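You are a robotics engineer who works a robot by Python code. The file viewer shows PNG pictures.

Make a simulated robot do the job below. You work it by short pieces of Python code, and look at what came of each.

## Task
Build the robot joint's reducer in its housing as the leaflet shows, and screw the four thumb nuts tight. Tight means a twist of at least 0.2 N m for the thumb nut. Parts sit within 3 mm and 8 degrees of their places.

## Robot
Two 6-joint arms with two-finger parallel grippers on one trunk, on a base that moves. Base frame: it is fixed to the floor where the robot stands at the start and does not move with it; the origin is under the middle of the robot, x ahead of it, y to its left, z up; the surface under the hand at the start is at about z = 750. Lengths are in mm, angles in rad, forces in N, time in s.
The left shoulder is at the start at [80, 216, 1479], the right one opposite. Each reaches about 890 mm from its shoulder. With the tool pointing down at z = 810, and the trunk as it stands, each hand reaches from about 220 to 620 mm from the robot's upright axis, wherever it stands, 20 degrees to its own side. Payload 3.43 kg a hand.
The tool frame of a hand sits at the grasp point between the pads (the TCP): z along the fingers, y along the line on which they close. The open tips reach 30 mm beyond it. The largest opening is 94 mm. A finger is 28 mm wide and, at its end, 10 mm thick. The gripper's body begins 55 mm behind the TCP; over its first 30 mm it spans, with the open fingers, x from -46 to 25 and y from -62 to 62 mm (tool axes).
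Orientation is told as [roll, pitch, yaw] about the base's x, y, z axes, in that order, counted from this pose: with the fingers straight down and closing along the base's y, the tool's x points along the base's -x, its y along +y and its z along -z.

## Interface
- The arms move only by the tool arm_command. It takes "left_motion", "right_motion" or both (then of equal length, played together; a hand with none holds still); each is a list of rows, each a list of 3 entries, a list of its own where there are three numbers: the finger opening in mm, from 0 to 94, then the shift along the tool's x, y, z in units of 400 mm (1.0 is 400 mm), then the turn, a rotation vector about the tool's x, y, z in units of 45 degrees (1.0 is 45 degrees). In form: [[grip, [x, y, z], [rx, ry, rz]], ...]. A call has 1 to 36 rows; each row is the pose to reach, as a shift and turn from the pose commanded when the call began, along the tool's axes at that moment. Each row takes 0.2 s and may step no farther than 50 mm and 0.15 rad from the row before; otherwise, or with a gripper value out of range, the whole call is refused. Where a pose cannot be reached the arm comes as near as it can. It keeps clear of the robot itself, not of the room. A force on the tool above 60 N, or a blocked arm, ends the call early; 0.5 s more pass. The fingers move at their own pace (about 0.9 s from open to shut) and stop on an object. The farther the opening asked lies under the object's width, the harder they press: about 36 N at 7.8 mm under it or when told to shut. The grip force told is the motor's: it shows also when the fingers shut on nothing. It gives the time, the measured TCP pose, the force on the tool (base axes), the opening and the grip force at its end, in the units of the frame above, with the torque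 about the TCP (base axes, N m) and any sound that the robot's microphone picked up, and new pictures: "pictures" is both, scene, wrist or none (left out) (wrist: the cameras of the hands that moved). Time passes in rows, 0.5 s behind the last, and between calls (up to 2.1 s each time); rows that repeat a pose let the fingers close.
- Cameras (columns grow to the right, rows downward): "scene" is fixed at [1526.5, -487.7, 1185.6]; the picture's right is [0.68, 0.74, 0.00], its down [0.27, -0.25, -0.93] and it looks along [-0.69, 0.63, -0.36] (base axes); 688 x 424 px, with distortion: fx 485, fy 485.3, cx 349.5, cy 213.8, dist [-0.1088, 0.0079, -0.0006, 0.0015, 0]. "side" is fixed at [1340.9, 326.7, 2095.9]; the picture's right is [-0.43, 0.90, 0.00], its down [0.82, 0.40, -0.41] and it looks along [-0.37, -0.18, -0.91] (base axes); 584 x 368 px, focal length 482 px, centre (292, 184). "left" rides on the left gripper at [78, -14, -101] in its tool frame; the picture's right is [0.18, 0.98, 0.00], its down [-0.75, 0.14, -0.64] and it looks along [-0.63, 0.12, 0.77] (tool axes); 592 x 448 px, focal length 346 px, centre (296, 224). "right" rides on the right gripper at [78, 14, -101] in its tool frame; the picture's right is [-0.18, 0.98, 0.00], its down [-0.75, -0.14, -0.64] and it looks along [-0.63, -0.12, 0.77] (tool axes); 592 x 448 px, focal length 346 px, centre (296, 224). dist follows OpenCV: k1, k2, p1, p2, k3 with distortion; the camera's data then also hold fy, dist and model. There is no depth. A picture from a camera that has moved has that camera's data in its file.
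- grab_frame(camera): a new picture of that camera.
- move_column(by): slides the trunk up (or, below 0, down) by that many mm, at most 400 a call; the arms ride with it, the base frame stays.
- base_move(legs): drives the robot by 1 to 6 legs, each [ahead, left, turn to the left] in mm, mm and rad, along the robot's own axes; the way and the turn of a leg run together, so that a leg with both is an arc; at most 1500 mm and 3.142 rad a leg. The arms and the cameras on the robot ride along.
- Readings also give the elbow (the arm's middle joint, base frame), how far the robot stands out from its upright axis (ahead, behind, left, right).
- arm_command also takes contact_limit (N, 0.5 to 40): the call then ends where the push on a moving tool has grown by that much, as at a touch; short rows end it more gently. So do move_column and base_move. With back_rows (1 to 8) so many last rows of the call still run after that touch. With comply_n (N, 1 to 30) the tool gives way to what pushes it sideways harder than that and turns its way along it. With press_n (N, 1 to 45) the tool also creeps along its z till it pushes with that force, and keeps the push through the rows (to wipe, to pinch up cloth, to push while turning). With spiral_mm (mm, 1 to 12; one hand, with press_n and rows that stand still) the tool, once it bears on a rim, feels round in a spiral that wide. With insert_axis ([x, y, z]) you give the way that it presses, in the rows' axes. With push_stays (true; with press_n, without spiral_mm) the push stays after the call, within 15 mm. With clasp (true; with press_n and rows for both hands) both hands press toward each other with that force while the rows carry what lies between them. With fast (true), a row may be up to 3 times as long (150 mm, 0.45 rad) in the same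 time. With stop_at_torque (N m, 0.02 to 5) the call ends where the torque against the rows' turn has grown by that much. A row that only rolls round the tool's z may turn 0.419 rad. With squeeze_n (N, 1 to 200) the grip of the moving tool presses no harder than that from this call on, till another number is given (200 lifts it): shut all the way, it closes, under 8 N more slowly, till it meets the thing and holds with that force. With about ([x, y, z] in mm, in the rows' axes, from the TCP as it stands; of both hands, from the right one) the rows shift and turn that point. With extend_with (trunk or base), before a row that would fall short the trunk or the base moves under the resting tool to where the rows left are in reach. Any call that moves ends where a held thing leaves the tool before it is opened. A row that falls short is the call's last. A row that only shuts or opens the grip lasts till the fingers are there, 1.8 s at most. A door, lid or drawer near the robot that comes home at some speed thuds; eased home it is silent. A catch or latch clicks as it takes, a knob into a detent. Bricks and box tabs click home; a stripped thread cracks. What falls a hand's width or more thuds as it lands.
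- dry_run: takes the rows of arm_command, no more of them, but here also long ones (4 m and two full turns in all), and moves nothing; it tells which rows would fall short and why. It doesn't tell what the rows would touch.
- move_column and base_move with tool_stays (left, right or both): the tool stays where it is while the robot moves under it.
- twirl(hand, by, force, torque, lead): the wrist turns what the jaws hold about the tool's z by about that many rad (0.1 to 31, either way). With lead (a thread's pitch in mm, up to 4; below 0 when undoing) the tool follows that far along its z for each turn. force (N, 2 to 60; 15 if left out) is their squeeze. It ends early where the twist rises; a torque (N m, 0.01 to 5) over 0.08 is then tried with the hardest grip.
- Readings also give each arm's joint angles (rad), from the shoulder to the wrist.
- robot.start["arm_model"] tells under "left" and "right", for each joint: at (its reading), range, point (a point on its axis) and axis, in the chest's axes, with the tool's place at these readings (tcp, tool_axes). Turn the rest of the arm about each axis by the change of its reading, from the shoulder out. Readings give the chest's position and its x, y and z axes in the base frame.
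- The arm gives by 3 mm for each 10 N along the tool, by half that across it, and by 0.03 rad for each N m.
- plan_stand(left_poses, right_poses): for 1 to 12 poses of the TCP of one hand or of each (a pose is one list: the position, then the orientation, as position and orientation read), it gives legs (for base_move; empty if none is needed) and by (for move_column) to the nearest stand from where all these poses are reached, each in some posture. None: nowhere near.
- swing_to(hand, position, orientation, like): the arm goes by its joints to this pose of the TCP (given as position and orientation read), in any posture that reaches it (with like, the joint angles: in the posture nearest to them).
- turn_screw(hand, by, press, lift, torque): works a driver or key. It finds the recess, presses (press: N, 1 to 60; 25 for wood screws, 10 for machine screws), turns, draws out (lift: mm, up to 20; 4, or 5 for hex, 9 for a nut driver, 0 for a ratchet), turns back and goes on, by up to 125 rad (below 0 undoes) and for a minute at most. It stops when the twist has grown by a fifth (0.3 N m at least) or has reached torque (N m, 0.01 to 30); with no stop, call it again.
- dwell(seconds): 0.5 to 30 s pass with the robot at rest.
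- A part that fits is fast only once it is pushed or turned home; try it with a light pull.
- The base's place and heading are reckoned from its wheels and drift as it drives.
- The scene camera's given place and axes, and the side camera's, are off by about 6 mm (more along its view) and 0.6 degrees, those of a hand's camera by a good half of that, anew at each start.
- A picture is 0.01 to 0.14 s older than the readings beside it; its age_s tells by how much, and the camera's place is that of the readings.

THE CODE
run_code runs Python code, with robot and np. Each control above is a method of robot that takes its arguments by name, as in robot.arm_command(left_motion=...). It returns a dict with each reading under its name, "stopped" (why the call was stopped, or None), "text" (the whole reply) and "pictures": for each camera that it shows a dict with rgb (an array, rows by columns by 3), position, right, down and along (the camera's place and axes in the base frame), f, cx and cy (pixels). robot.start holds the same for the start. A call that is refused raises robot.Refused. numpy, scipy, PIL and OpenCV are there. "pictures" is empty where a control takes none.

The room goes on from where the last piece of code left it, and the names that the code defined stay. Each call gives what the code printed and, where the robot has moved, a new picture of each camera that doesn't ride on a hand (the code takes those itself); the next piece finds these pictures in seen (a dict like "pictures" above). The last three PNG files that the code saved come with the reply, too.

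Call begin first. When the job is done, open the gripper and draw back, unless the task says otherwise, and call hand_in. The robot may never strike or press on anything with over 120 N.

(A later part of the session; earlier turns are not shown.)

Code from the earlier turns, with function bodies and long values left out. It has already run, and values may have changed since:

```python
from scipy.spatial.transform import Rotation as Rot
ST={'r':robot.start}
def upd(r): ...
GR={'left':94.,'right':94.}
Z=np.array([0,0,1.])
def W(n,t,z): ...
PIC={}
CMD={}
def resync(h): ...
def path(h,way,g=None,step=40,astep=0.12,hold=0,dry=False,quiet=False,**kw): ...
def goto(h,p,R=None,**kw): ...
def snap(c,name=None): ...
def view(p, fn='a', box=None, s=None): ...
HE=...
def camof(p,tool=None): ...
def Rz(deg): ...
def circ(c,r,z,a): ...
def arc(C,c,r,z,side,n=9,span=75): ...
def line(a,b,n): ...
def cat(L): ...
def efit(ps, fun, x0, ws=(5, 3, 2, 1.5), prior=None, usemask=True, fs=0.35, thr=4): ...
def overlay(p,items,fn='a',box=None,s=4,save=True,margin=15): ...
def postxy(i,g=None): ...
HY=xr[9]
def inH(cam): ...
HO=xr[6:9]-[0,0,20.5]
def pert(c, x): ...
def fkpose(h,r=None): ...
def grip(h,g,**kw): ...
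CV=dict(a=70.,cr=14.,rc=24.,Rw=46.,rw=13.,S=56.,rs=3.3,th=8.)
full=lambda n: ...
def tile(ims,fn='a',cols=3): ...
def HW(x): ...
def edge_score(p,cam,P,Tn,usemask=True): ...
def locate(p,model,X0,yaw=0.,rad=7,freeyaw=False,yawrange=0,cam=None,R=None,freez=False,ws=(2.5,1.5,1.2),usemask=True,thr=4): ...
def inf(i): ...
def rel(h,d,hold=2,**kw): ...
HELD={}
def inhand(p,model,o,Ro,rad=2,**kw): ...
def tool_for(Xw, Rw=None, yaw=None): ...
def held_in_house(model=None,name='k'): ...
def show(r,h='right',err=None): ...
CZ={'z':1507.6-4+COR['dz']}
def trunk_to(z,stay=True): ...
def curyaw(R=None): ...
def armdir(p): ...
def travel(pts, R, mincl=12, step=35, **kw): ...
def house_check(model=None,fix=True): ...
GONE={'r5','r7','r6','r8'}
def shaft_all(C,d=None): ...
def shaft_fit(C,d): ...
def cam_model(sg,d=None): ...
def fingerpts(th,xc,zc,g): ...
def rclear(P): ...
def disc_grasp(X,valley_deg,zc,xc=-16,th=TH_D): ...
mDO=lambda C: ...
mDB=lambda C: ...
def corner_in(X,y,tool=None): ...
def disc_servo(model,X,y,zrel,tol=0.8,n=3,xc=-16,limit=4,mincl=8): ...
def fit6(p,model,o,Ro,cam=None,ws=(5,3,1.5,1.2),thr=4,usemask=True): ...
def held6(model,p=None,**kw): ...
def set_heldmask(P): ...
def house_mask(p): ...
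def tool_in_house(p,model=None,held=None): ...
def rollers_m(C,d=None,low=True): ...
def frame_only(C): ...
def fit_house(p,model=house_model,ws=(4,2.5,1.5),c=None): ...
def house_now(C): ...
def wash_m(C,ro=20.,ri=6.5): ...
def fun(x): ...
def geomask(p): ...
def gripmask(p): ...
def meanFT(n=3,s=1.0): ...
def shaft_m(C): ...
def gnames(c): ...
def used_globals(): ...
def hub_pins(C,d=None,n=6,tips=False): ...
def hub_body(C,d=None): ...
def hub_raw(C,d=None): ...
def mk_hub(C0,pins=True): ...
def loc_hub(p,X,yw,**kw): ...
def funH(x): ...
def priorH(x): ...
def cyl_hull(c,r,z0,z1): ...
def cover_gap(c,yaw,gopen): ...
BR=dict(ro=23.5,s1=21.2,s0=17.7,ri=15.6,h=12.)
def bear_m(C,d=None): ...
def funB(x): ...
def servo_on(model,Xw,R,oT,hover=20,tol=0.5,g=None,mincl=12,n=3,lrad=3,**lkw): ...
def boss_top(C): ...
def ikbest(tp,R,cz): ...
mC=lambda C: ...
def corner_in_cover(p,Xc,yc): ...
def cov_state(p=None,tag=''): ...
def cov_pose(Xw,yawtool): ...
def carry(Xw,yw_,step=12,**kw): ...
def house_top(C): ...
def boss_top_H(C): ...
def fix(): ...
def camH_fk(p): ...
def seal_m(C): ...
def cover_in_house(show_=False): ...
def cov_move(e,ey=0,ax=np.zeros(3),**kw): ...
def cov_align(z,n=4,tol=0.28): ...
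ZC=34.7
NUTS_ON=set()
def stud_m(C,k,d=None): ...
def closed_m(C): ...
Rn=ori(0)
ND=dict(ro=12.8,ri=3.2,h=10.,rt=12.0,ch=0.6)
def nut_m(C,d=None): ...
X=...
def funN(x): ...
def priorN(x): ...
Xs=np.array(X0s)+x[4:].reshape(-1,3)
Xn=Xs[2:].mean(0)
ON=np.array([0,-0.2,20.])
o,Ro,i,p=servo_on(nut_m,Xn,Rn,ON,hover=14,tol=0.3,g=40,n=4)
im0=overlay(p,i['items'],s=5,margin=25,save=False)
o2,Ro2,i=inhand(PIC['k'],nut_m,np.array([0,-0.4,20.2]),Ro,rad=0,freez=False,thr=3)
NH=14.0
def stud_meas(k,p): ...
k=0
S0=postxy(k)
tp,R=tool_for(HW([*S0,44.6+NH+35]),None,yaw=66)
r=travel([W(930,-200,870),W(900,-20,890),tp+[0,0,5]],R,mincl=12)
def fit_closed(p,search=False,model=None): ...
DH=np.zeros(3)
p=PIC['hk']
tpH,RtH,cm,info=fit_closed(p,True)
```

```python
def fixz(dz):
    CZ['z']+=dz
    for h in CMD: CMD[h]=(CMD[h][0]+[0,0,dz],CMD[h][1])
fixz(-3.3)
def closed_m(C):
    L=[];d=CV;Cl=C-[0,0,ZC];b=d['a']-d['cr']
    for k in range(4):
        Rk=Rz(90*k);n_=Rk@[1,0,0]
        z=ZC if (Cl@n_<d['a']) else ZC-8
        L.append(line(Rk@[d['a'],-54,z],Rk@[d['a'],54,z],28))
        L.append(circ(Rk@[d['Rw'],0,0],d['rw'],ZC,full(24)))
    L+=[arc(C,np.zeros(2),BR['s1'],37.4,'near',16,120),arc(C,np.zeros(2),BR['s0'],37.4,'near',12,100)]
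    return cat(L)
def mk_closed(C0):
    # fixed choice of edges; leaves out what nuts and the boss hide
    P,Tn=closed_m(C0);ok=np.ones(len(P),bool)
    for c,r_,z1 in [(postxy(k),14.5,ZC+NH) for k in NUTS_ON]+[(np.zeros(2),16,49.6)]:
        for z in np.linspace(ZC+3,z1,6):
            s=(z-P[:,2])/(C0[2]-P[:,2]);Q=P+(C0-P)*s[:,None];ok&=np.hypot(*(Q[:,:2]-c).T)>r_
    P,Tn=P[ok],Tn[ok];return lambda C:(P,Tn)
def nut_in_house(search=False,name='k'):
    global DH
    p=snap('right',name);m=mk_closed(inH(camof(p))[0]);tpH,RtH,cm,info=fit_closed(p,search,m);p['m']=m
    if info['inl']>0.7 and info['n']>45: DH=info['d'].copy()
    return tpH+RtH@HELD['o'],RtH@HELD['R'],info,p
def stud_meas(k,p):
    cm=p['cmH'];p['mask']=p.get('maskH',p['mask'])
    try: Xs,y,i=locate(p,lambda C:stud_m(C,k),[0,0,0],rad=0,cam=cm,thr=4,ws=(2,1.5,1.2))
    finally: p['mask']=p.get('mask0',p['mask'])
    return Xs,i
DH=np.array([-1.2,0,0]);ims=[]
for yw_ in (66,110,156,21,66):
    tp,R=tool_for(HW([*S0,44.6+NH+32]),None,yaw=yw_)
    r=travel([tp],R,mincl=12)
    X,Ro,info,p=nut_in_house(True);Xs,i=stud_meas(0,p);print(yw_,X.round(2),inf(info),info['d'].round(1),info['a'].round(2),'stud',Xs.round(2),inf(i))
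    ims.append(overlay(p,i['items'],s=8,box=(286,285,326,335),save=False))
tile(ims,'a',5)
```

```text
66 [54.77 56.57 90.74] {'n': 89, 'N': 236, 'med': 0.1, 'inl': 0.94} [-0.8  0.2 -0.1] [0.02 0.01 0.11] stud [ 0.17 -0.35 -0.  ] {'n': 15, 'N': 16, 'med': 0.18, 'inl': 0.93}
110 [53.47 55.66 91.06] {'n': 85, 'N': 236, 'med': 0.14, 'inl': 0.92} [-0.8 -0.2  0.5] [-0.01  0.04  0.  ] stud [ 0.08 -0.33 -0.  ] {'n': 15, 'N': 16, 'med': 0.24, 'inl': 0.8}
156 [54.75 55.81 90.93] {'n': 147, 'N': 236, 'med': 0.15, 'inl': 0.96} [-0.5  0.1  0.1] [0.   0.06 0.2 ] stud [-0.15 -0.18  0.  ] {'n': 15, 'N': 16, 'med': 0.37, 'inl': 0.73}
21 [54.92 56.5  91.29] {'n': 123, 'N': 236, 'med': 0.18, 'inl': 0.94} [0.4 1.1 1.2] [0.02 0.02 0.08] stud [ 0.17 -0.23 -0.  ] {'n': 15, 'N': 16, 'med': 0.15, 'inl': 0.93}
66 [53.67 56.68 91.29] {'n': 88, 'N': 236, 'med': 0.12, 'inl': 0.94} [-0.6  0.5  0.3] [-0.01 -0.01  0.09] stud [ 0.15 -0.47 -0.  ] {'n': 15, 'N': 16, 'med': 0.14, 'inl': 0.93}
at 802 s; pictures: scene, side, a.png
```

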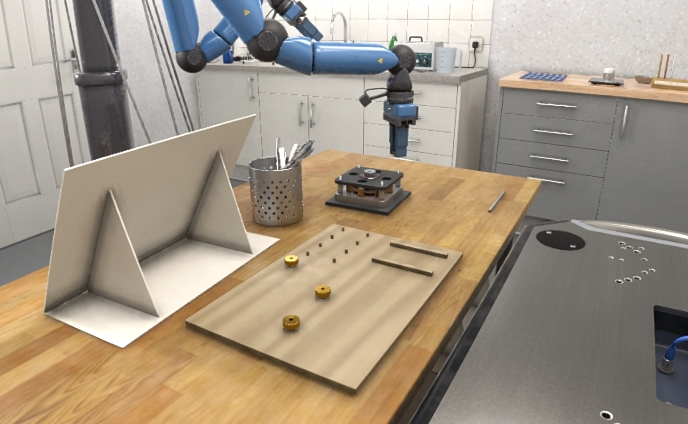

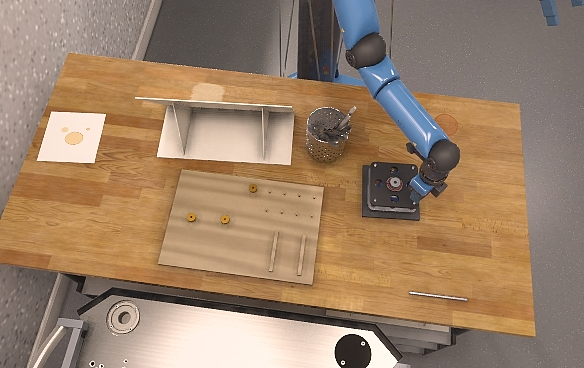

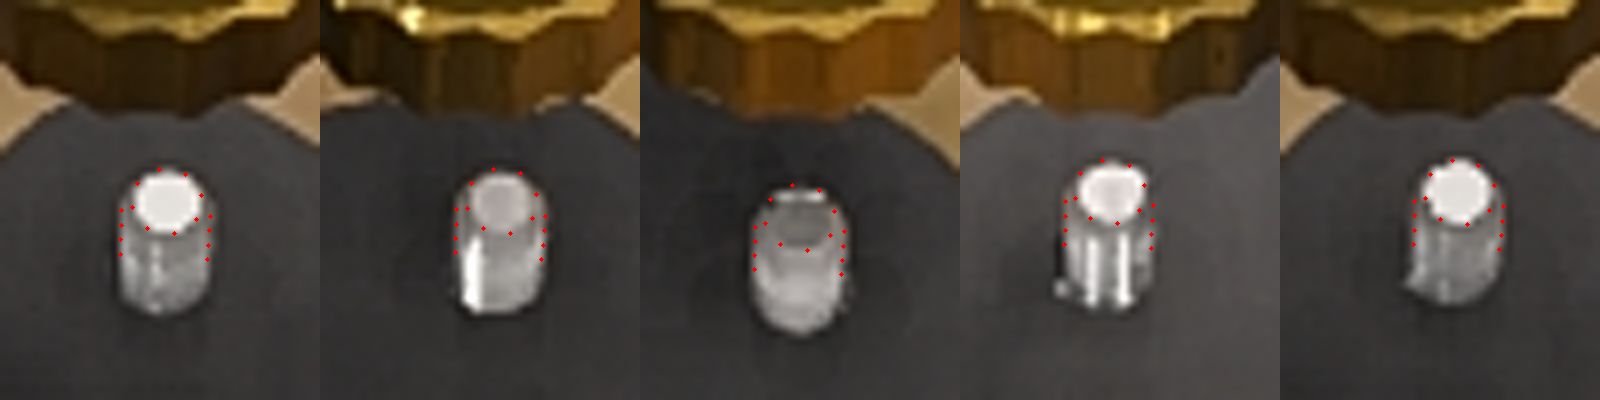

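```python
def nut_align(tgt,n=6,tol=0.3,ztol=0.9):
    for it in range(n+1):
        X,Ro,info,p=nut_in_house();assert info['inl']>0.7 and info['n']>45,inf(info)
        e=np.array(tgt)-X;ax=np.cross(Ro[:,2],Z);print('  e',e.round(2),'tilt',np.degrees(ax[:2]).round(2),inf(info))
        if (np.hypot(*e[:2])<tol and abs(e[2])<ztol) or it==n: break
        assert np.linalg.norm(e[:2])<5
        r=rel('right',Rz(HY)@(e*(np.array([.55,.55,.8]) if np.linalg.norm(e)<2 else 1)),step=3,contact_limit=3,quiet=True)
        if r['stopped']: print('touch');break
    return X
SK=S0+[0.1,-0.3]
tp,R=tool_for(HW([*SK,44.6+NH+12]),None,yaw=156)
r=travel([CMD['right'][0].copy()+[0,0,-1],tp],R,mincl=12)
X,Ro,info,p=nut_in_house(True)
X=nut_align([*SK,44.6+NH+2])
r=rel('right',[0,0,-7],step=0.5,hold=1,contact_limit=3);print(r['stopped'])
X,Ro,info,p=nut_in_house();print(X.round(2),inf(info))
o2,Ro2,i=inhand(p,nut_m,HELD['o'],HELD['R'],rad=0,thr=3);print(o2.round(2),inf(i))
view(p,'a',(200,200,420,380),5)
```

```text
e [ 1.6  -0.93 -9.84] tilt [-0.06  0.02] {'n': 145, 'N': 236, 'med': 0.15, 'inl': 0.89}
  e [ 0.15  0.68 -0.43] tilt [-0.06  0.06] {'n': 142, 'N': 236, 'med': 0.16, 'inl': 0.9}
  e [ 0.13 -0.72  0.51] tilt [-0.01 -0.06] {'n': 145, 'N': 236, 'med': 0.17, 'inl': 0.9}
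  e [ 0.19  0.18 -0.72] tilt [-0.04 -0.02] {'n': 145, 'N': 236, 'med': 0.14, 'inl': 0.88}
right NT [813.1 173.4 858.6] rpy [ -0.1   0.  155.8] F(H) [-0.1  0.3 -0.4] Tq [0.02, -0.01, 0.03] w 24.5 g 36.1 {'stopped': 'stopped in row 9 (right hand'}
stopped in row 9 (right hand): the force on the tool changed by as much as was asked; the commanded pose now lies on the row's line, as far along as the tool got
[55.84 54.6  57.49] {'n': 143, 'N': 236, 'med': 0.16, 'inl': 0.92}
[-0.05 -0.44 20.2 ] {'n': 38, 'N': 56, 'med': 0.26, 'inl': 1.0}
at 810 s; pictures: scene, side, a.png
```

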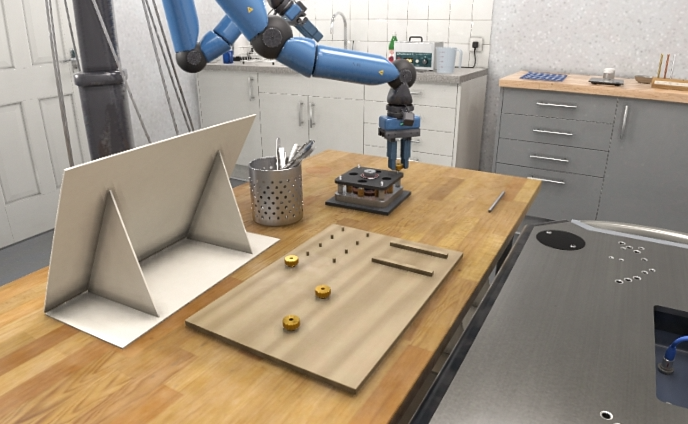

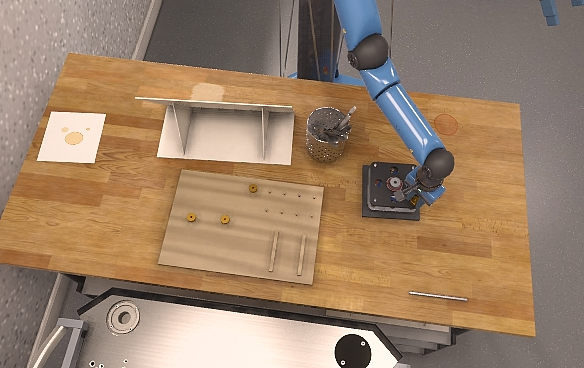

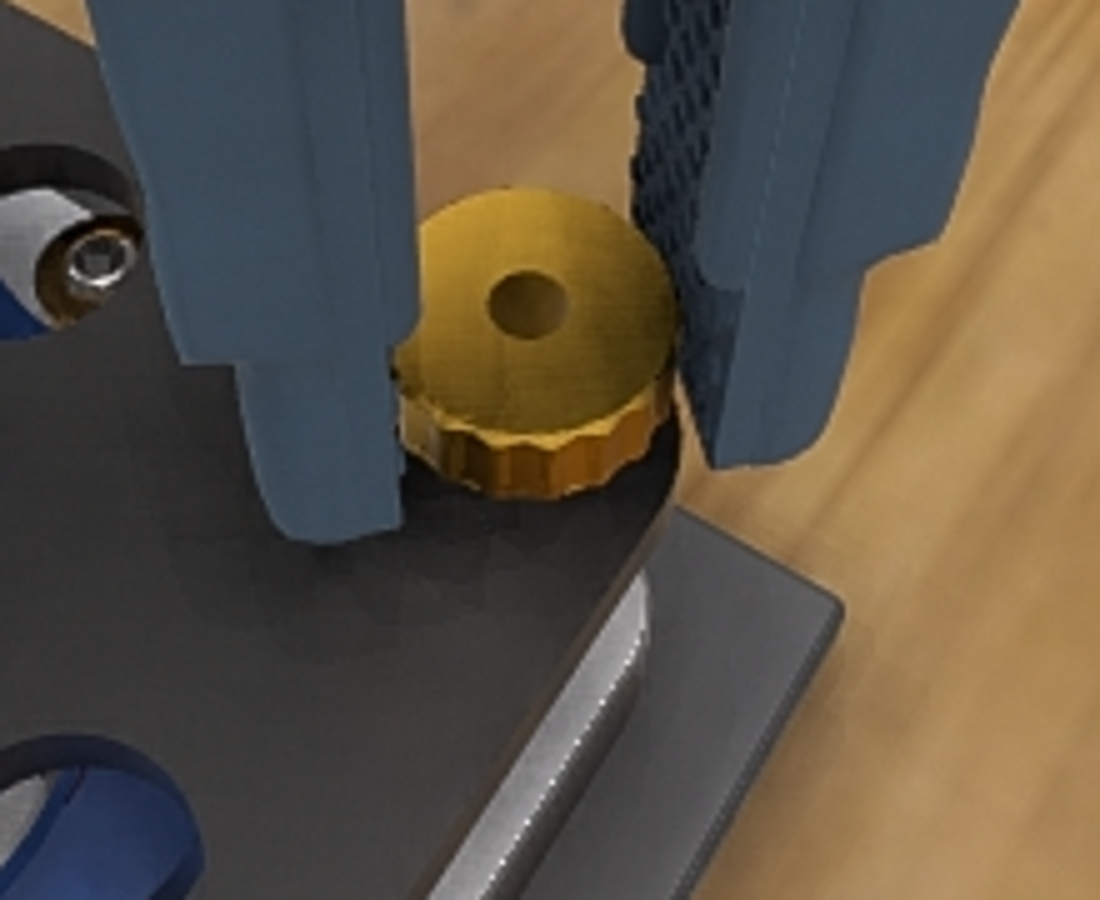

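```python
r=rel('right',[0,0,1.5],quiet=True)
X=nut_align([*SK,59.0],tol=0.3)
for j in range(3):
    r=rel('right',[0,0,-1.5],step=0.5,hold=1,contact_limit=4);print(r['stopped'])
    X,Ro,info,p=nut_in_house();print(X.round(2),inf(info))
    if r['stopped']: break
Fb,Tb=meanFT(2,0.6);print(Fb.round(2),Tb.round(3))
```

```text
e [0.06 1.01 0.45] tilt [-0.08  0.13] {'n': 145, 'N': 236, 'med': 0.18, 'inl': 0.9}
  e [ 0.57  1.07 -0.31] tilt [-0.05 -0.02] {'n': 143, 'N': 236, 'med': 0.14, 'inl': 0.91}
  e [-0.54  0.56  0.02] tilt [-0.02  0.06] {'n': 145, 'N': 236, 'med': 0.16, 'inl': 0.9}
  e [0.9  0.29 0.11] tilt [-0.08  0.  ] {'n': 138, 'N': 236, 'med': 0.13, 'inl': 0.92}
  e [-0.29 -0.13 -0.34] tilt [-0.02  0.03] {'n': 143, 'N': 236, 'med': 0.15, 'inl': 0.92}
  e [ 0.4   0.08 -0.  ] tilt [-0.05  0.08] {'n': 139, 'N': 236, 'med': 0.16, 'inl': 0.93}
  e [-0.63  0.23  0.1 ] tilt [-0.02  0.03] {'n': 144, 'N': 236, 'med': 0.17, 'inl': 0.92}
right NT [813.8 175.3 859.6] rpy [ -0.2   0.  155.9] F(H) [-0.3  0.1 -0.1] Tq [-0.03, 0.05, 0.01] w 24.5 g 36.3 {}
None
[56.29 55.97 57.83] {'n': 145, 'N': 236, 'med': 0.16, 'inl': 0.89}
right NT [813.6 175.6 857.4] rpy [ -0.1  -0.1 155.9] F(H) [-0.3  0.3  2.1] Tq [0.01, 0.06, -0.02] w 24.5 g 35.8 {}
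None
[56.33 56.36 56.47] {'n': 143, 'N': 236, 'med': 0.15, 'inl': 0.87}
right NT [813.9 175.9 856.6] rpy [ -0.2  -0.1 155.8] F(H) [-0.8 -0.  -0.8] Tq [-0.01, 0.04, 0.01] w 24.5 g 36.1 {}
None
[56.03 56.44 54.73] {'n': 142, 'N': 236, 'med': 0.17, 'inl': 0.92}
[-1.49  0.33 -0.75] [ 0.013  0.059 -0.02 ]
at 820 s; pictures: scene, side
```

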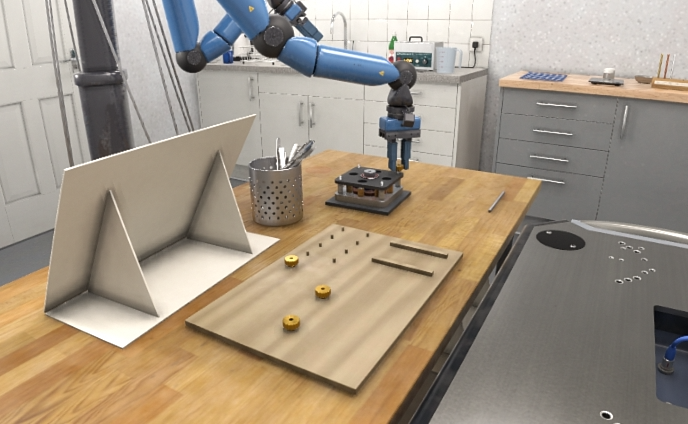

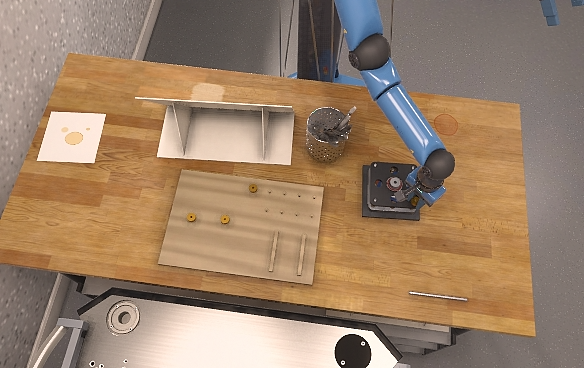

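```python
r=rel('right',Rz(HY)@[-0.2,0,0],quiet=True)
r=rel('right',[0,0,-6],step=0.5,hold=1,contact_limit=4);print(r['stopped'])
X,Ro,info,p=nut_in_house();print(X.round(2),inf(info))
Fb,Tb=meanFT(2,0.6);print(Fb.round(2),Tb.round(3))
o2,Ro2,i=inhand(p,nut_m,HELD['o'],HELD['R'],rad=0,thr=3);print(o2.round(2),inf(i))
view(p,'a',(200,200,420,380),5)
```

```text
right NT [812.7 176.3 853. ] rpy [ -0.1  -0.1 155.9] F(H) [-0.7  0.2  1.3] Tq [-0.01, 0.05, -0.03] w 24.5 g 35.5 {'stopped': 'stopped in row 5 (right hand'}
stopped in row 5 (right hand): the force on the tool changed by as much as was asked; the commanded pose now lies on the row's line, as far along as the tool got
[55.4  56.79 51.6 ] {'n': 143, 'N': 236, 'med': 0.15, 'inl': 0.92}
[-3.26  1.41  0.65] [ 0.007  0.072 -0.005]
[-0.01 -0.47 20.2 ] {'n': 38, 'N': 56, 'med': 0.17, 'inl': 1.0}
at 823 s; pictures: scene, side, a.png
```

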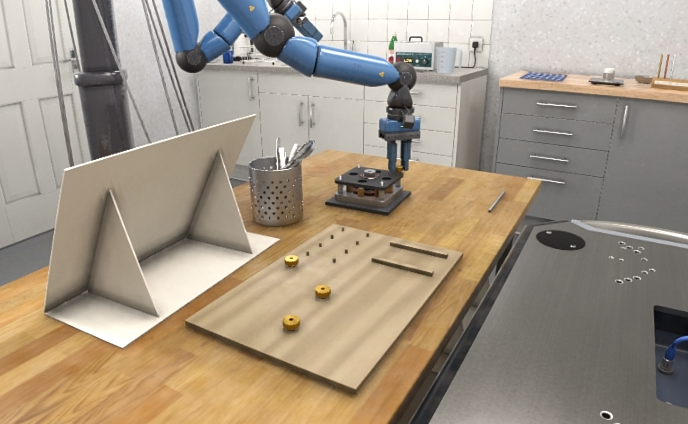

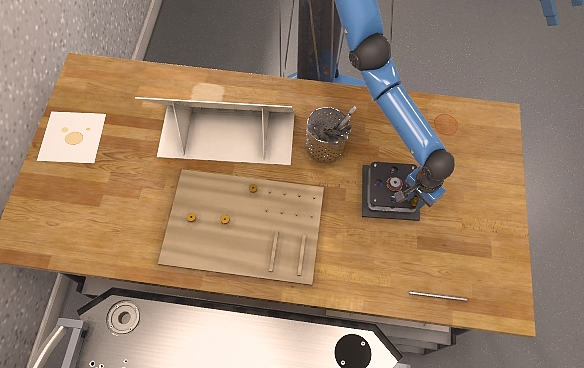

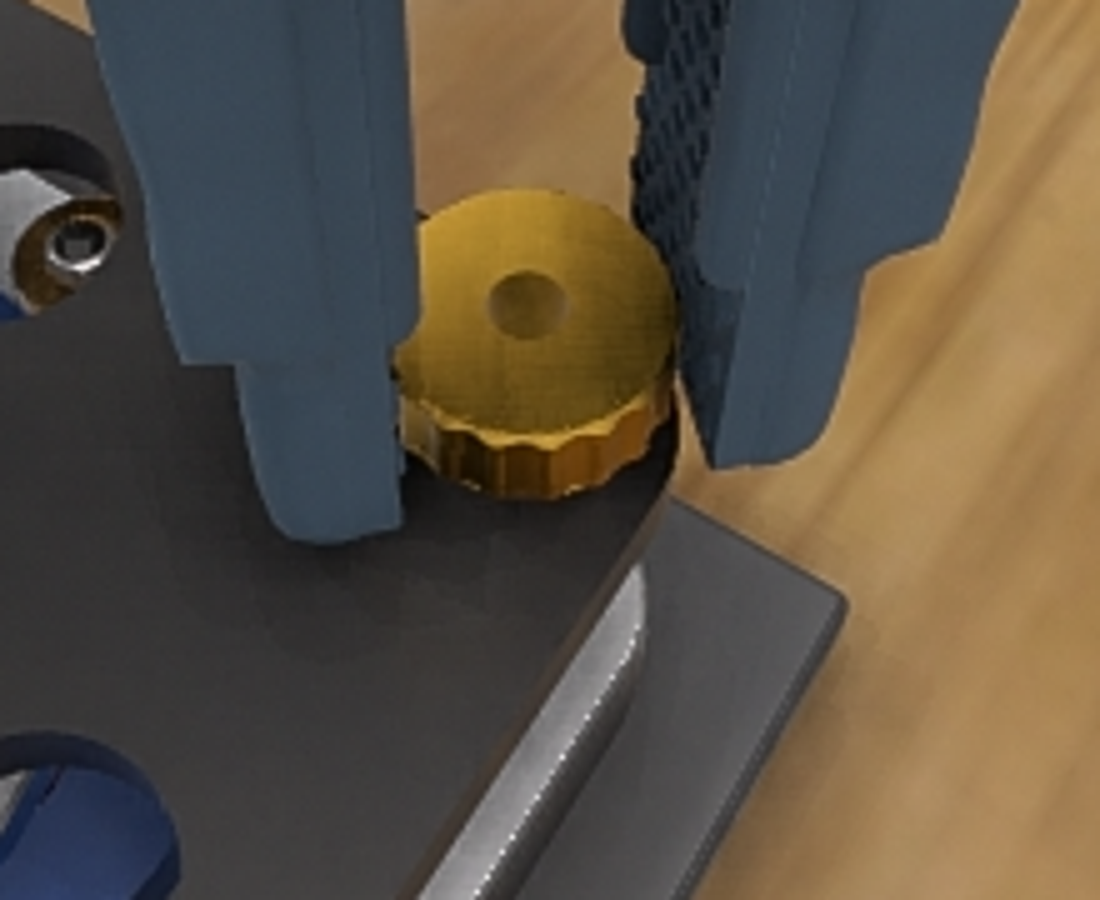

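```python
def relieve(n=3,tol=0.9,fz=None):
    for it in range(n+1):
        Fb,Tb=meanFT(1,0.8);print('  F',Fb.round(2),Tb.round(3))
        d=np.r_[Fb[:2]*0.15,0 if fz is None else (Fb[2]-fz)*0.3]
        if (np.hypot(*Fb[:2])<tol and abs(d[2])<0.4) or it==n: break
        rel('right',Rz(HY)@d,quiet=True,hold=1)
    return Fb,Tb
relieve()
X,Ro,info,p=nut_in_house();print(X.round(2),inf(info))
r=rel('right',[0,0,-4],step=0.4,hold=1,contact_limit=5);print(r['stopped'])
X,Ro,info,p=nut_in_house();print(X.round(2),inf(info))
relieve(1)
o2,Ro2,i=fit6(p,nut_m,HELD['o'],HELD['R'],ws=(2,1.5,1.2),thr=3);print(o2.round(2),np.degrees(Rot.from_matrix(Ro2@HELD['R'].T).as_rotvec()).round(1),inf(i))
```

```text
F [-3.96  1.15 -0.1 ] [ 0.006  0.041 -0.02 ]
  F [-4.48  0.93  0.7 ] [ 0.026  0.065 -0.03 ]
  F [ 0.2  -0.84  0.9 ] [-0.013  0.048  0.   ]
[55.38 56.8  51.6 ] {'n': 140, 'N': 236, 'med': 0.16, 'inl': 0.91}
right NT [813.4 176.3 853.6] rpy [ -0.2   0.  155.9] F(H) [0.9 0.5 0.6] Tq [0.01, 0.05, 0.0] w 24.5 g 36.1 {'stopped': 'stopped in row 8 (right hand'}
stopped in row 8 (right hand): the force on the tool changed by as much as was asked; the commanded pose now lies on the row's line, as far along as the tool got
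[55.42 56.76 51.76] {'n': 143, 'N': 236, 'med': 0.18, 'inl': 0.89}
  F [ 0.37 -0.15  0.8 ] [0.    0.054 0.   ]
[ 0.2  -0.47 19.92] [-1.  -1.1 -0.1] {'n': 38, 'N': 56, 'med': 0.16, 'inl': 1.0}
at 830 s; pictures: scene, side
```

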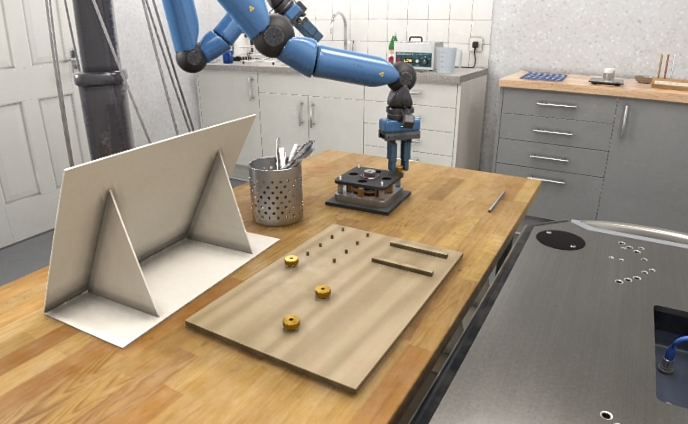

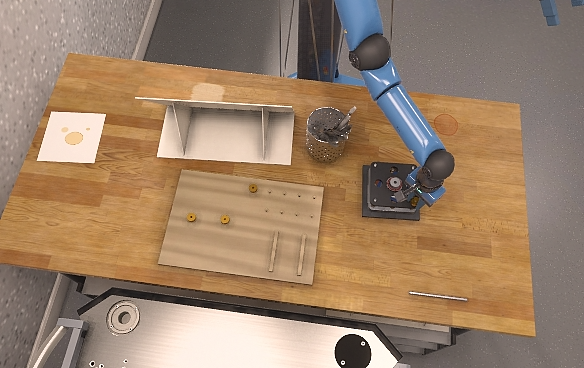

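```python
def roll(deg,lead=1.0,g=None,step=0.25,**kw):
    # clockwise from above for deg>0, about the tool's z
    p0,R0_=CMD['right'];n=int(np.ceil(abs(np.radians(deg))/step));way=[]
    for j in range(1,n+1):
        a=deg*j/n;way.append((p0+[0,0,-lead*a/360],Rz(-a)@R0_))
    return path('right',way,astep=0.41,step=40,hold=kw.pop('hold',1),quiet=True,**({'g':g} if g is not None else {}),**kw)
r=rel('right',[0,0,-0.6],quiet=True)
r=roll(45,step=0.14,stop_at_torque=0.15);print(r['stopped'],r.get('sound'))
Fb,Tb=meanFT(2,0.6);print(Fb.round(2),Tb.round(3))
X,Ro,info,p=nut_in_house(True);print(X.round(2),inf(info))
```

```text
None None
[2.38 0.56 2.9 ] [-0.036  0.058  0.025]
[56.08 57.89 49.22] {'n': 72, 'N': 236, 'med': 0.17, 'inl': 0.96}
at 833 s; pictures: scene, side
```

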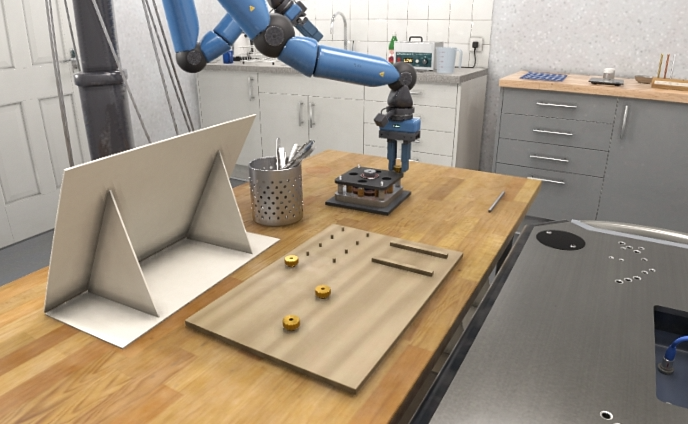

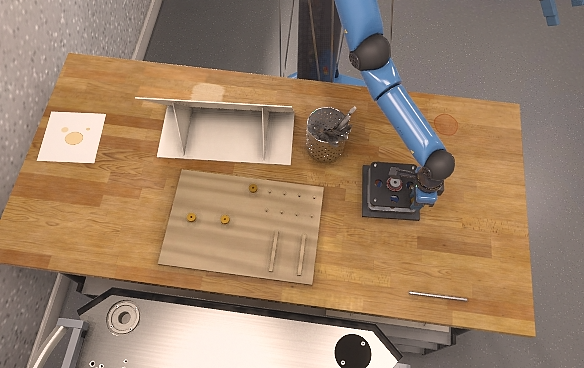

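```python
print([ (Rz(-HY)@(fkpose('right')[0]-HO)).round(2)],info['d'].round(2),info['a'].round(2),info['sd'].round(2))
o2,Ro2,i=inhand(p,nut_m,HELD['o'],HELD['R'],rad=0,thr=3);print(o2.round(2),inf(i))
overlay(p,[(p['cmH'],*p['m'](0))],'a',s=3,box=(100,200,500,448))
```

```text
[array([56.61, 56.56, 71.33])] [ 0.39 -0.8  -3.  ] [0.91 0.55 0.28] [0.14 0.26 0.39 0.62 0.49 0.22]
[-0.05 -0.48 20.2 ] {'n': 36, 'N': 56, 'med': 0.19, 'inl': 1.0}
at 833 s; pictures: a.png
```

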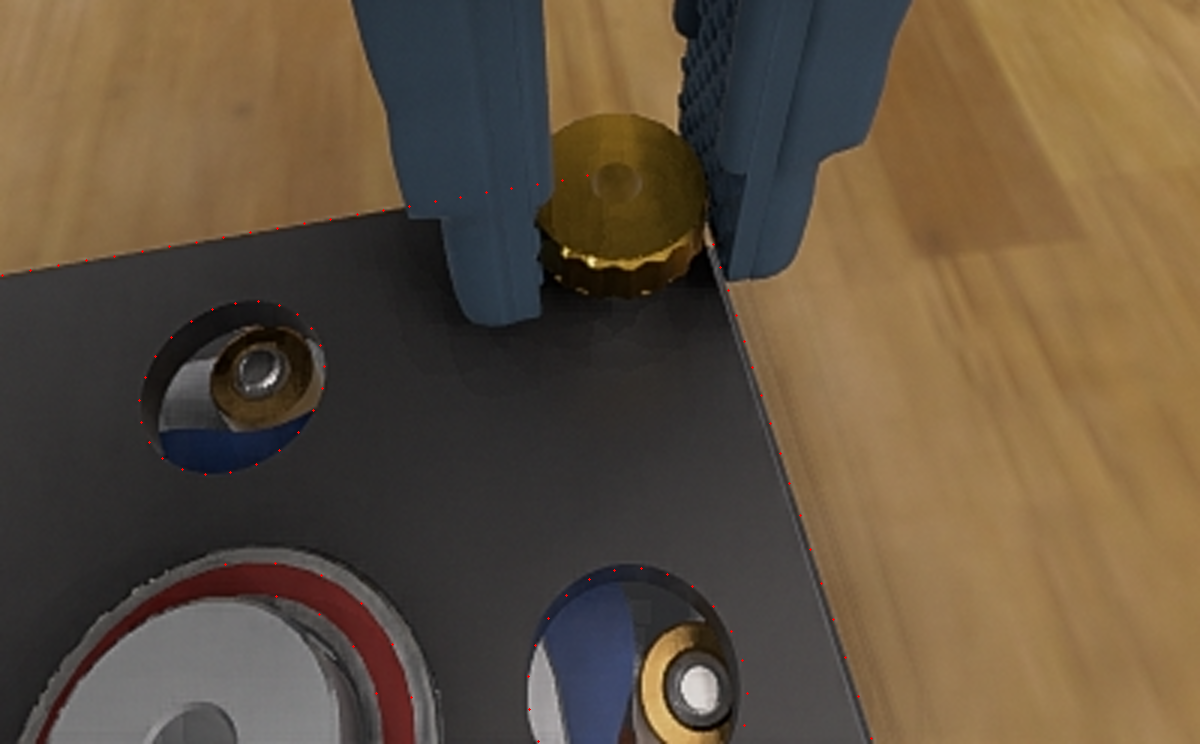

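```python
def st(tag=''):
    Fb,Tb=meanFT(1,0.8);tp,Rt=fkpose('right');print(tag,'yaw',round(curyaw(Rt),1),'tcp',(Rz(-HY)@(tp-HO)).round(2),'cmd',(Rz(-HY)@(CMD['right'][0]-HO)).round(2),'F',Fb.round(1),'T',Tb.round(3),'w',ST['r']['right_width']);return Fb,Tb
st()
for j in range(4):
    r=roll(45,step=0.2,stop_at_torque=0.12)
    if r['stopped']: print(r['stopped']);break
    Fb,Tb=st()
    if np.hypot(*Fb[:2])>2: rel('right',Rz(HY)@np.r_[Fb[:2]*0.12,0],quiet=True,hold=1)
X,Ro,info,p=nut_in_house(True);print(X.round(2),inf(info),info['d'].round(1),info['a'].round(2))
overlay(p,[(p['cmH'],*p['m'](0))],'a',s=3,box=(100,150,500,448))
```

```text
yaw 110.8 tcp [56.61 56.56 71.33] cmd [56.33 56.87 71.39] F [2.  0.3 2.3] T [-0.007  0.035  0.   ] w 24.5
 yaw 66.2 tcp [56.84 56.67 72.12] cmd [56.33 56.87 71.27] F [5.2 1.9 0. ] T [ 0.032 -0.056  0.02 ] w 24.5
 yaw 20.9 tcp [57.56 55.89 70.88] cmd [56.95 57.1  71.14] F [ 4.  -5.8  2.3] T [-0.024 -0.033  0.   ] w 24.4
 yaw -23.9 tcp [56.88 55.35 70.89] cmd [57.43 56.4  71.02] F [ 1.4 -2.8  1.9] T [ 0.026 -0.043  0.01 ] w 24.4
 yaw -69.2 tcp [56.74 54.45 70.45] cmd [57.6  56.07 70.89] F [ 0.6 -1.1  3.3] T [ 0.009 -0.004  0.03 ] w 24.4
[55.67 54.19 50.96] {'n': 110, 'N': 236, 'med': 0.12, 'inl': 0.96} [-0.6 -0.2  0.7] [ 0.03 -0.01  0.06]
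at 843 s; pictures: scene, side, a.png
```

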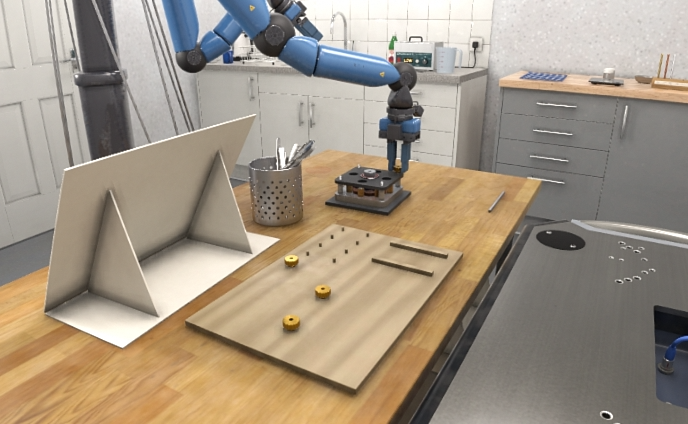

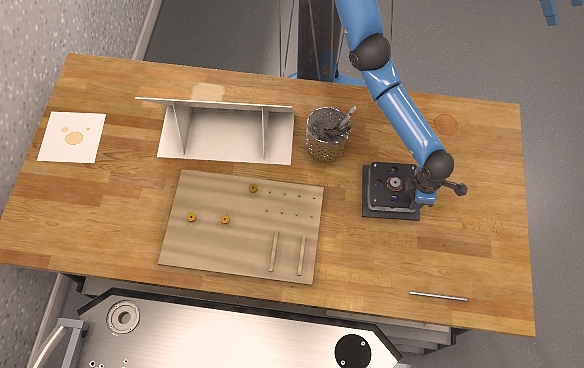

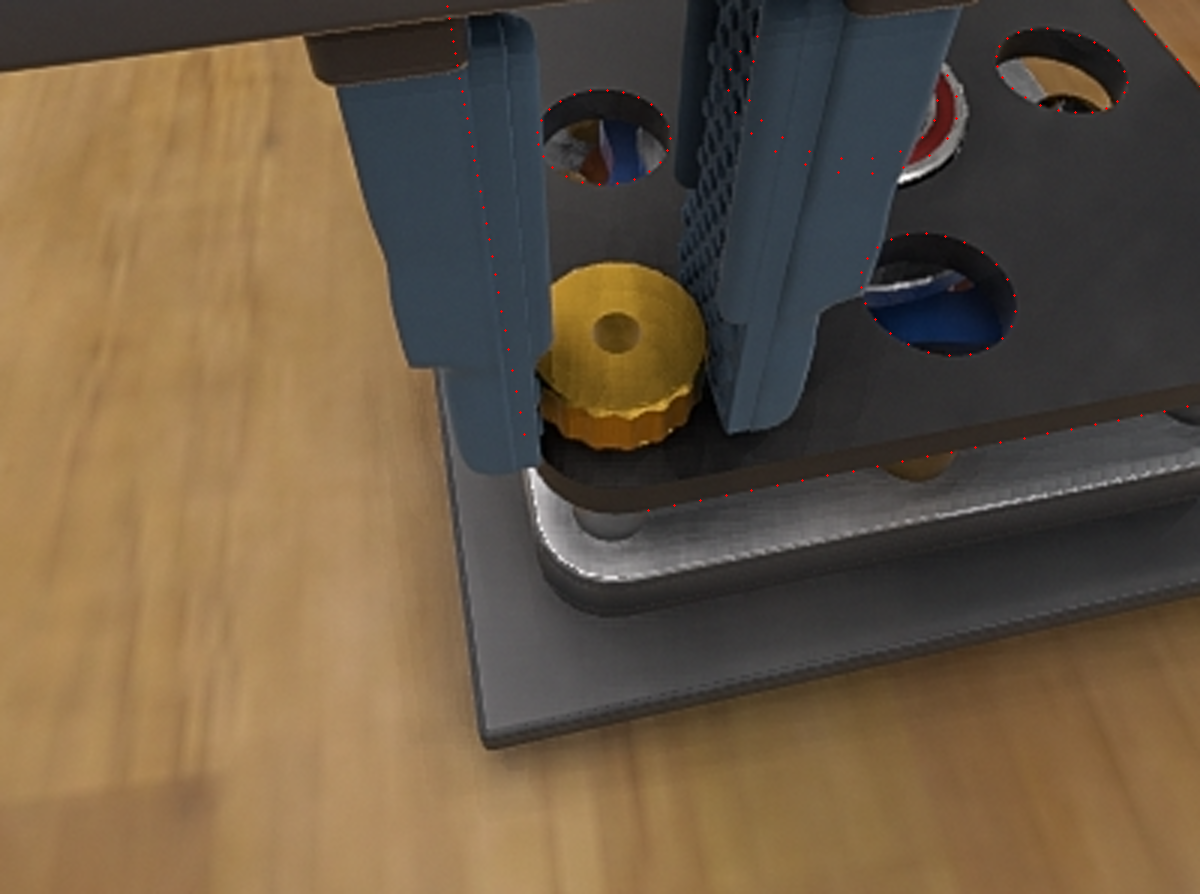

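```python
for kk in ('ro','ri','h','rt'): ND[kk]*=0.986
r=grip('right',36);set_heldmask(None)
cen=HW([56.55,55.5,71.6])
r=goto('right',cen,hold=2,quiet=True)
r=roll(-130,lead=0,step=0.3,hold=2)
p=snap('right','k');o2,Ro2,i=inhand(p,nut_m,np.array([0,0,19.5]),p['fk'][1].T,rad=1.4,freez=True,thr=3);print('nut in tool',o2.round(2),inf(i));st()
r=robot.twirl(hand='right',by=6.3,force=15,torque=0.3,lead=1.0);upd(r);resync('right');GR['right']=r['right_width']
print(r['text'])
```

```text
nut in tool [-0.76  0.66 17.99] {'n': 50, 'N': 56, 'med': 0.15, 'inl': 0.94}
 yaw 61.0 tcp [56.49 54.38 71.51] cmd [56.55 55.5  71.6 ] F [ 0.2 -0.2  0.1] T [-0.03   0.033  0.   ] w 36.5
time: 874.9
left_position: [192.9, 556.7, 1157.2]
left_orientation: [-0.003, -0.789, 1.147]
left_contact_force: [0.4, 0.4, -0.4]
left_mean force: [0.02, 0.07, 0.12]
left_wrist_torque: [-0.04, 0.0, -0.02]
left_width: 94.1
left_grasp_force: 0.0
left_joint angles: [0.105, 0.012, 0.0, 2.384, 0.086, -1.611, -0.082]
left_elbow: [59.2, 190.2, 1092.7]
right_position: [717.5, 420.0, 852.2]
right_orientation: [-0.007, 0.003, 1.042]
right_contact_force: [0.5, -0.4, -0.9]
right_mean force: [-0.28, -0.24, -0.42]
right_wrist_torque: [-0.02, -0.01, 0.02]
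right_width: 38.4
right_grasp_force: 0.0
right_joint angles: [0.15, 0.527, 0.0, 0.834, -0.007, -1.365, -0.026]
right_elbow: [553.7, 162.5, 1158.8]
trunk travel left (down, up): [-786.0, 54.0]
robot x, y, heading: [212.2, -4.2, 1.161]
stands out: [639.0, 370.0, 340.0, 345.0]
chest position: [214.9, -5.2, 1454.2]
chest axes: [[0.3958, 0.9183, -0.0002], [-0.9183, 0.3958, 0.0], [0.0001, 0.0002, 1.0]]
fingers rolled: 6.301
strokes: 4
at 875 s; pictures: scene, side
```

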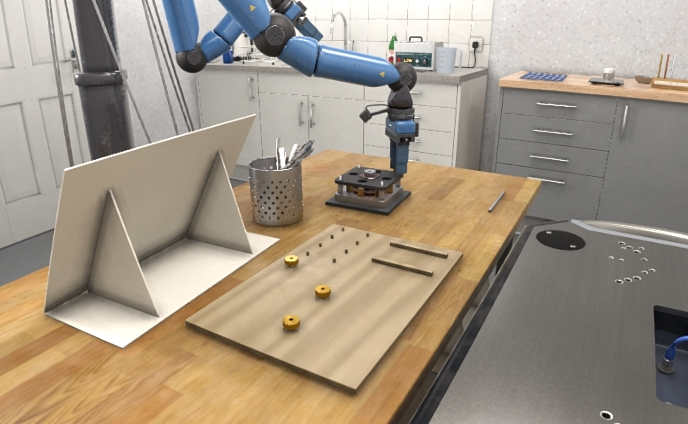

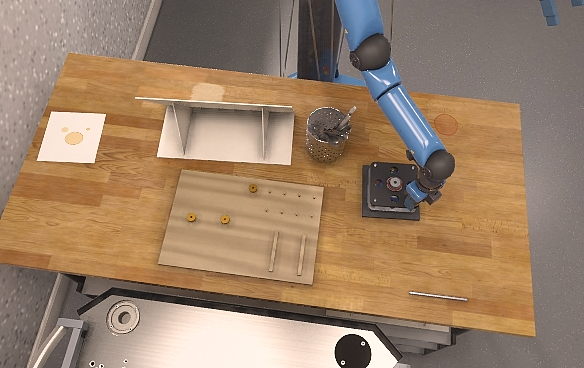

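```python
def nut_on(k,name='k',search=True):
    p=snap('right',name);m=mk_closed(inH(camof(p))[0]);tpH,RtH,cm,info=fit_closed(p,search,m);p['m']=m
    X,y,i=locate(p,nut_m,[*postxy(k),51],rad=2,cam=cm,freez=True,thr=3)
    # height with the nut taken to be on its stud
    C=cm[0];u=X-C;s=(np.r_[postxy(k)]-C[:2])@u[:2]/(u[:2]@u[:2]);
    print(' nut',k,X.round(2),'z on axis',round((C+s*u)[2],2),'tool',(RtH.T@(X-tpH)).round(2),inf(i),inf(info),info['a'].round(2));p['its']=i['items'];return X,p
st();X,p=nut_on(0)
r=robot.twirl(hand='right',by=25,force=15,torque=0.3,lead=1.0);upd(r);resync('right');GR['right']=r['right_width']
print(r['text'][r['text'].find('chest axes'):],r['stopped']);st();X,p=nut_on(0)
view(p,'a',(200,200,420,380),5)
```

```text
yaw 59.7 tcp [57.05 55.57 70.28] cmd [56.72 55.33 70.28] F [0.5 0.5 0.3] T [-0.043  0.028 -0.01 ] w 38.4
 nut 0 [55.47 55.26 53.02] z on axis 51.83 tool [ 1.15 -0.02 17.51] {'n': 49, 'N': 56, 'med': 0.17, 'inl': 0.92} {'n': 82, 'N': 234, 'med': 0.16, 'inl': 0.91} [-0.03 -0.01  0.02]
chest axes: [[0.3958, 0.9183, -0.0003], [-0.9183, 0.3958, 0.0], [0.0001, 0.0002, 1.0]]
fingers rolled: 18.326
strokes: 7 None
 yaw -90.2 tcp [56.35 55.5  68.11] cmd [56.35 55.5  68.11] F [-0.6  0.8  0. ] T [ 0.037 -0.015 -0.01 ] w 37.8
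 nut 0 [56.55 56.09 50.75] z on axis 50.22 tool [ 1.14 -0.17 17.6 ] {'n': 53, 'N': 56, 'med': 0.18, 'inl': 0.94} {'n': 53, 'N': 236, 'med': 0.11, 'inl': 0.98} [ 0.   -0.01  0.05]
at 938 s; pictures: scene, side, a.png
```

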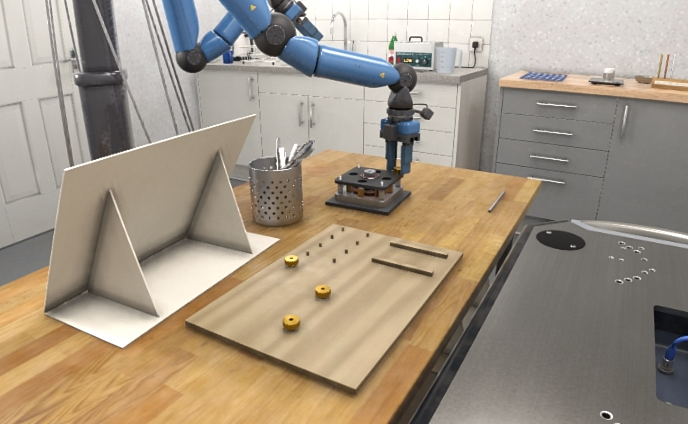

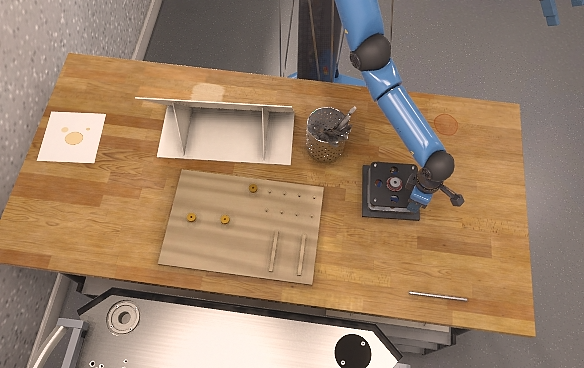

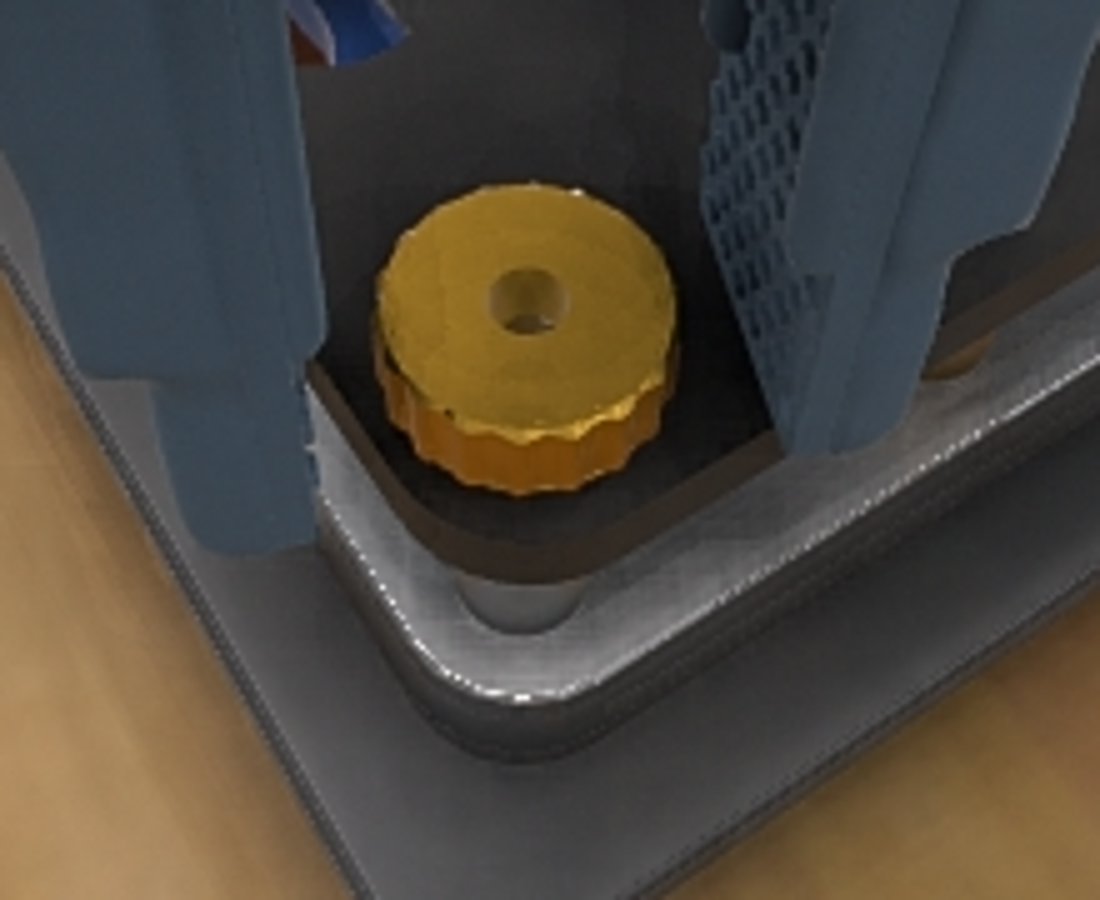

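```python
def twirl(by=12,torque=0.3,force=15):
    r=robot.twirl(hand='right',by=by,force=force,torque=torque,lead=1.0);upd(r);resync('right');GR['right']=r['right_width']
    t=r['text'];print('  twirl:',t[t.find('fingers rolled'):].replace('\n',' | '),'| stopped:',r['stopped'],{k:v for k,v in r.items() if 'sound' in k or 'heard' in k});return r
r=roll(-150,lead=0,step=0.3,hold=2);r=rel('right',[0,0,1.0],quiet=True)
r=twirl(13);print(r['text'][:80],list(r.keys())[-8:]);st();X,p=nut_on(0)
view(p,'a',(200,200,420,380),5)
```

```text
twirl: fingers rolled: 7.47 | strokes: 6 | stopped: the twist at the wrist rose to the torque asked for | stopped: the twist at the wrist rose to the torque asked for {}
time: 985.2
left_position: [193.0, 556.7, 1157.2]
left_orientation: [-0.003, -0. ['trunk travel left (down, up)', 'robot x, y, heading', 'stands out', 'chest position', 'chest axes', 'fingers rolled', 'strokes', 'pictures']
 yaw -15.4 tcp [56.8  55.76 68.28] cmd [56.8  55.76 68.28] F [ 0.2 -0.7 -0.6] T [0.013 0.006 0.01 ] w 38.7
 nut 0 [55.63 55.99 50.57] z on axis 50.24 tool [ 0.4  -0.24 17.72] {'n': 51, 'N': 56, 'med': 0.16, 'inl': 0.98} {'n': 120, 'N': 236, 'med': 0.16, 'inl': 0.91} [-0.02 -0.01  0.09]
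at 986 s; pictures: scene, side, a.png
```

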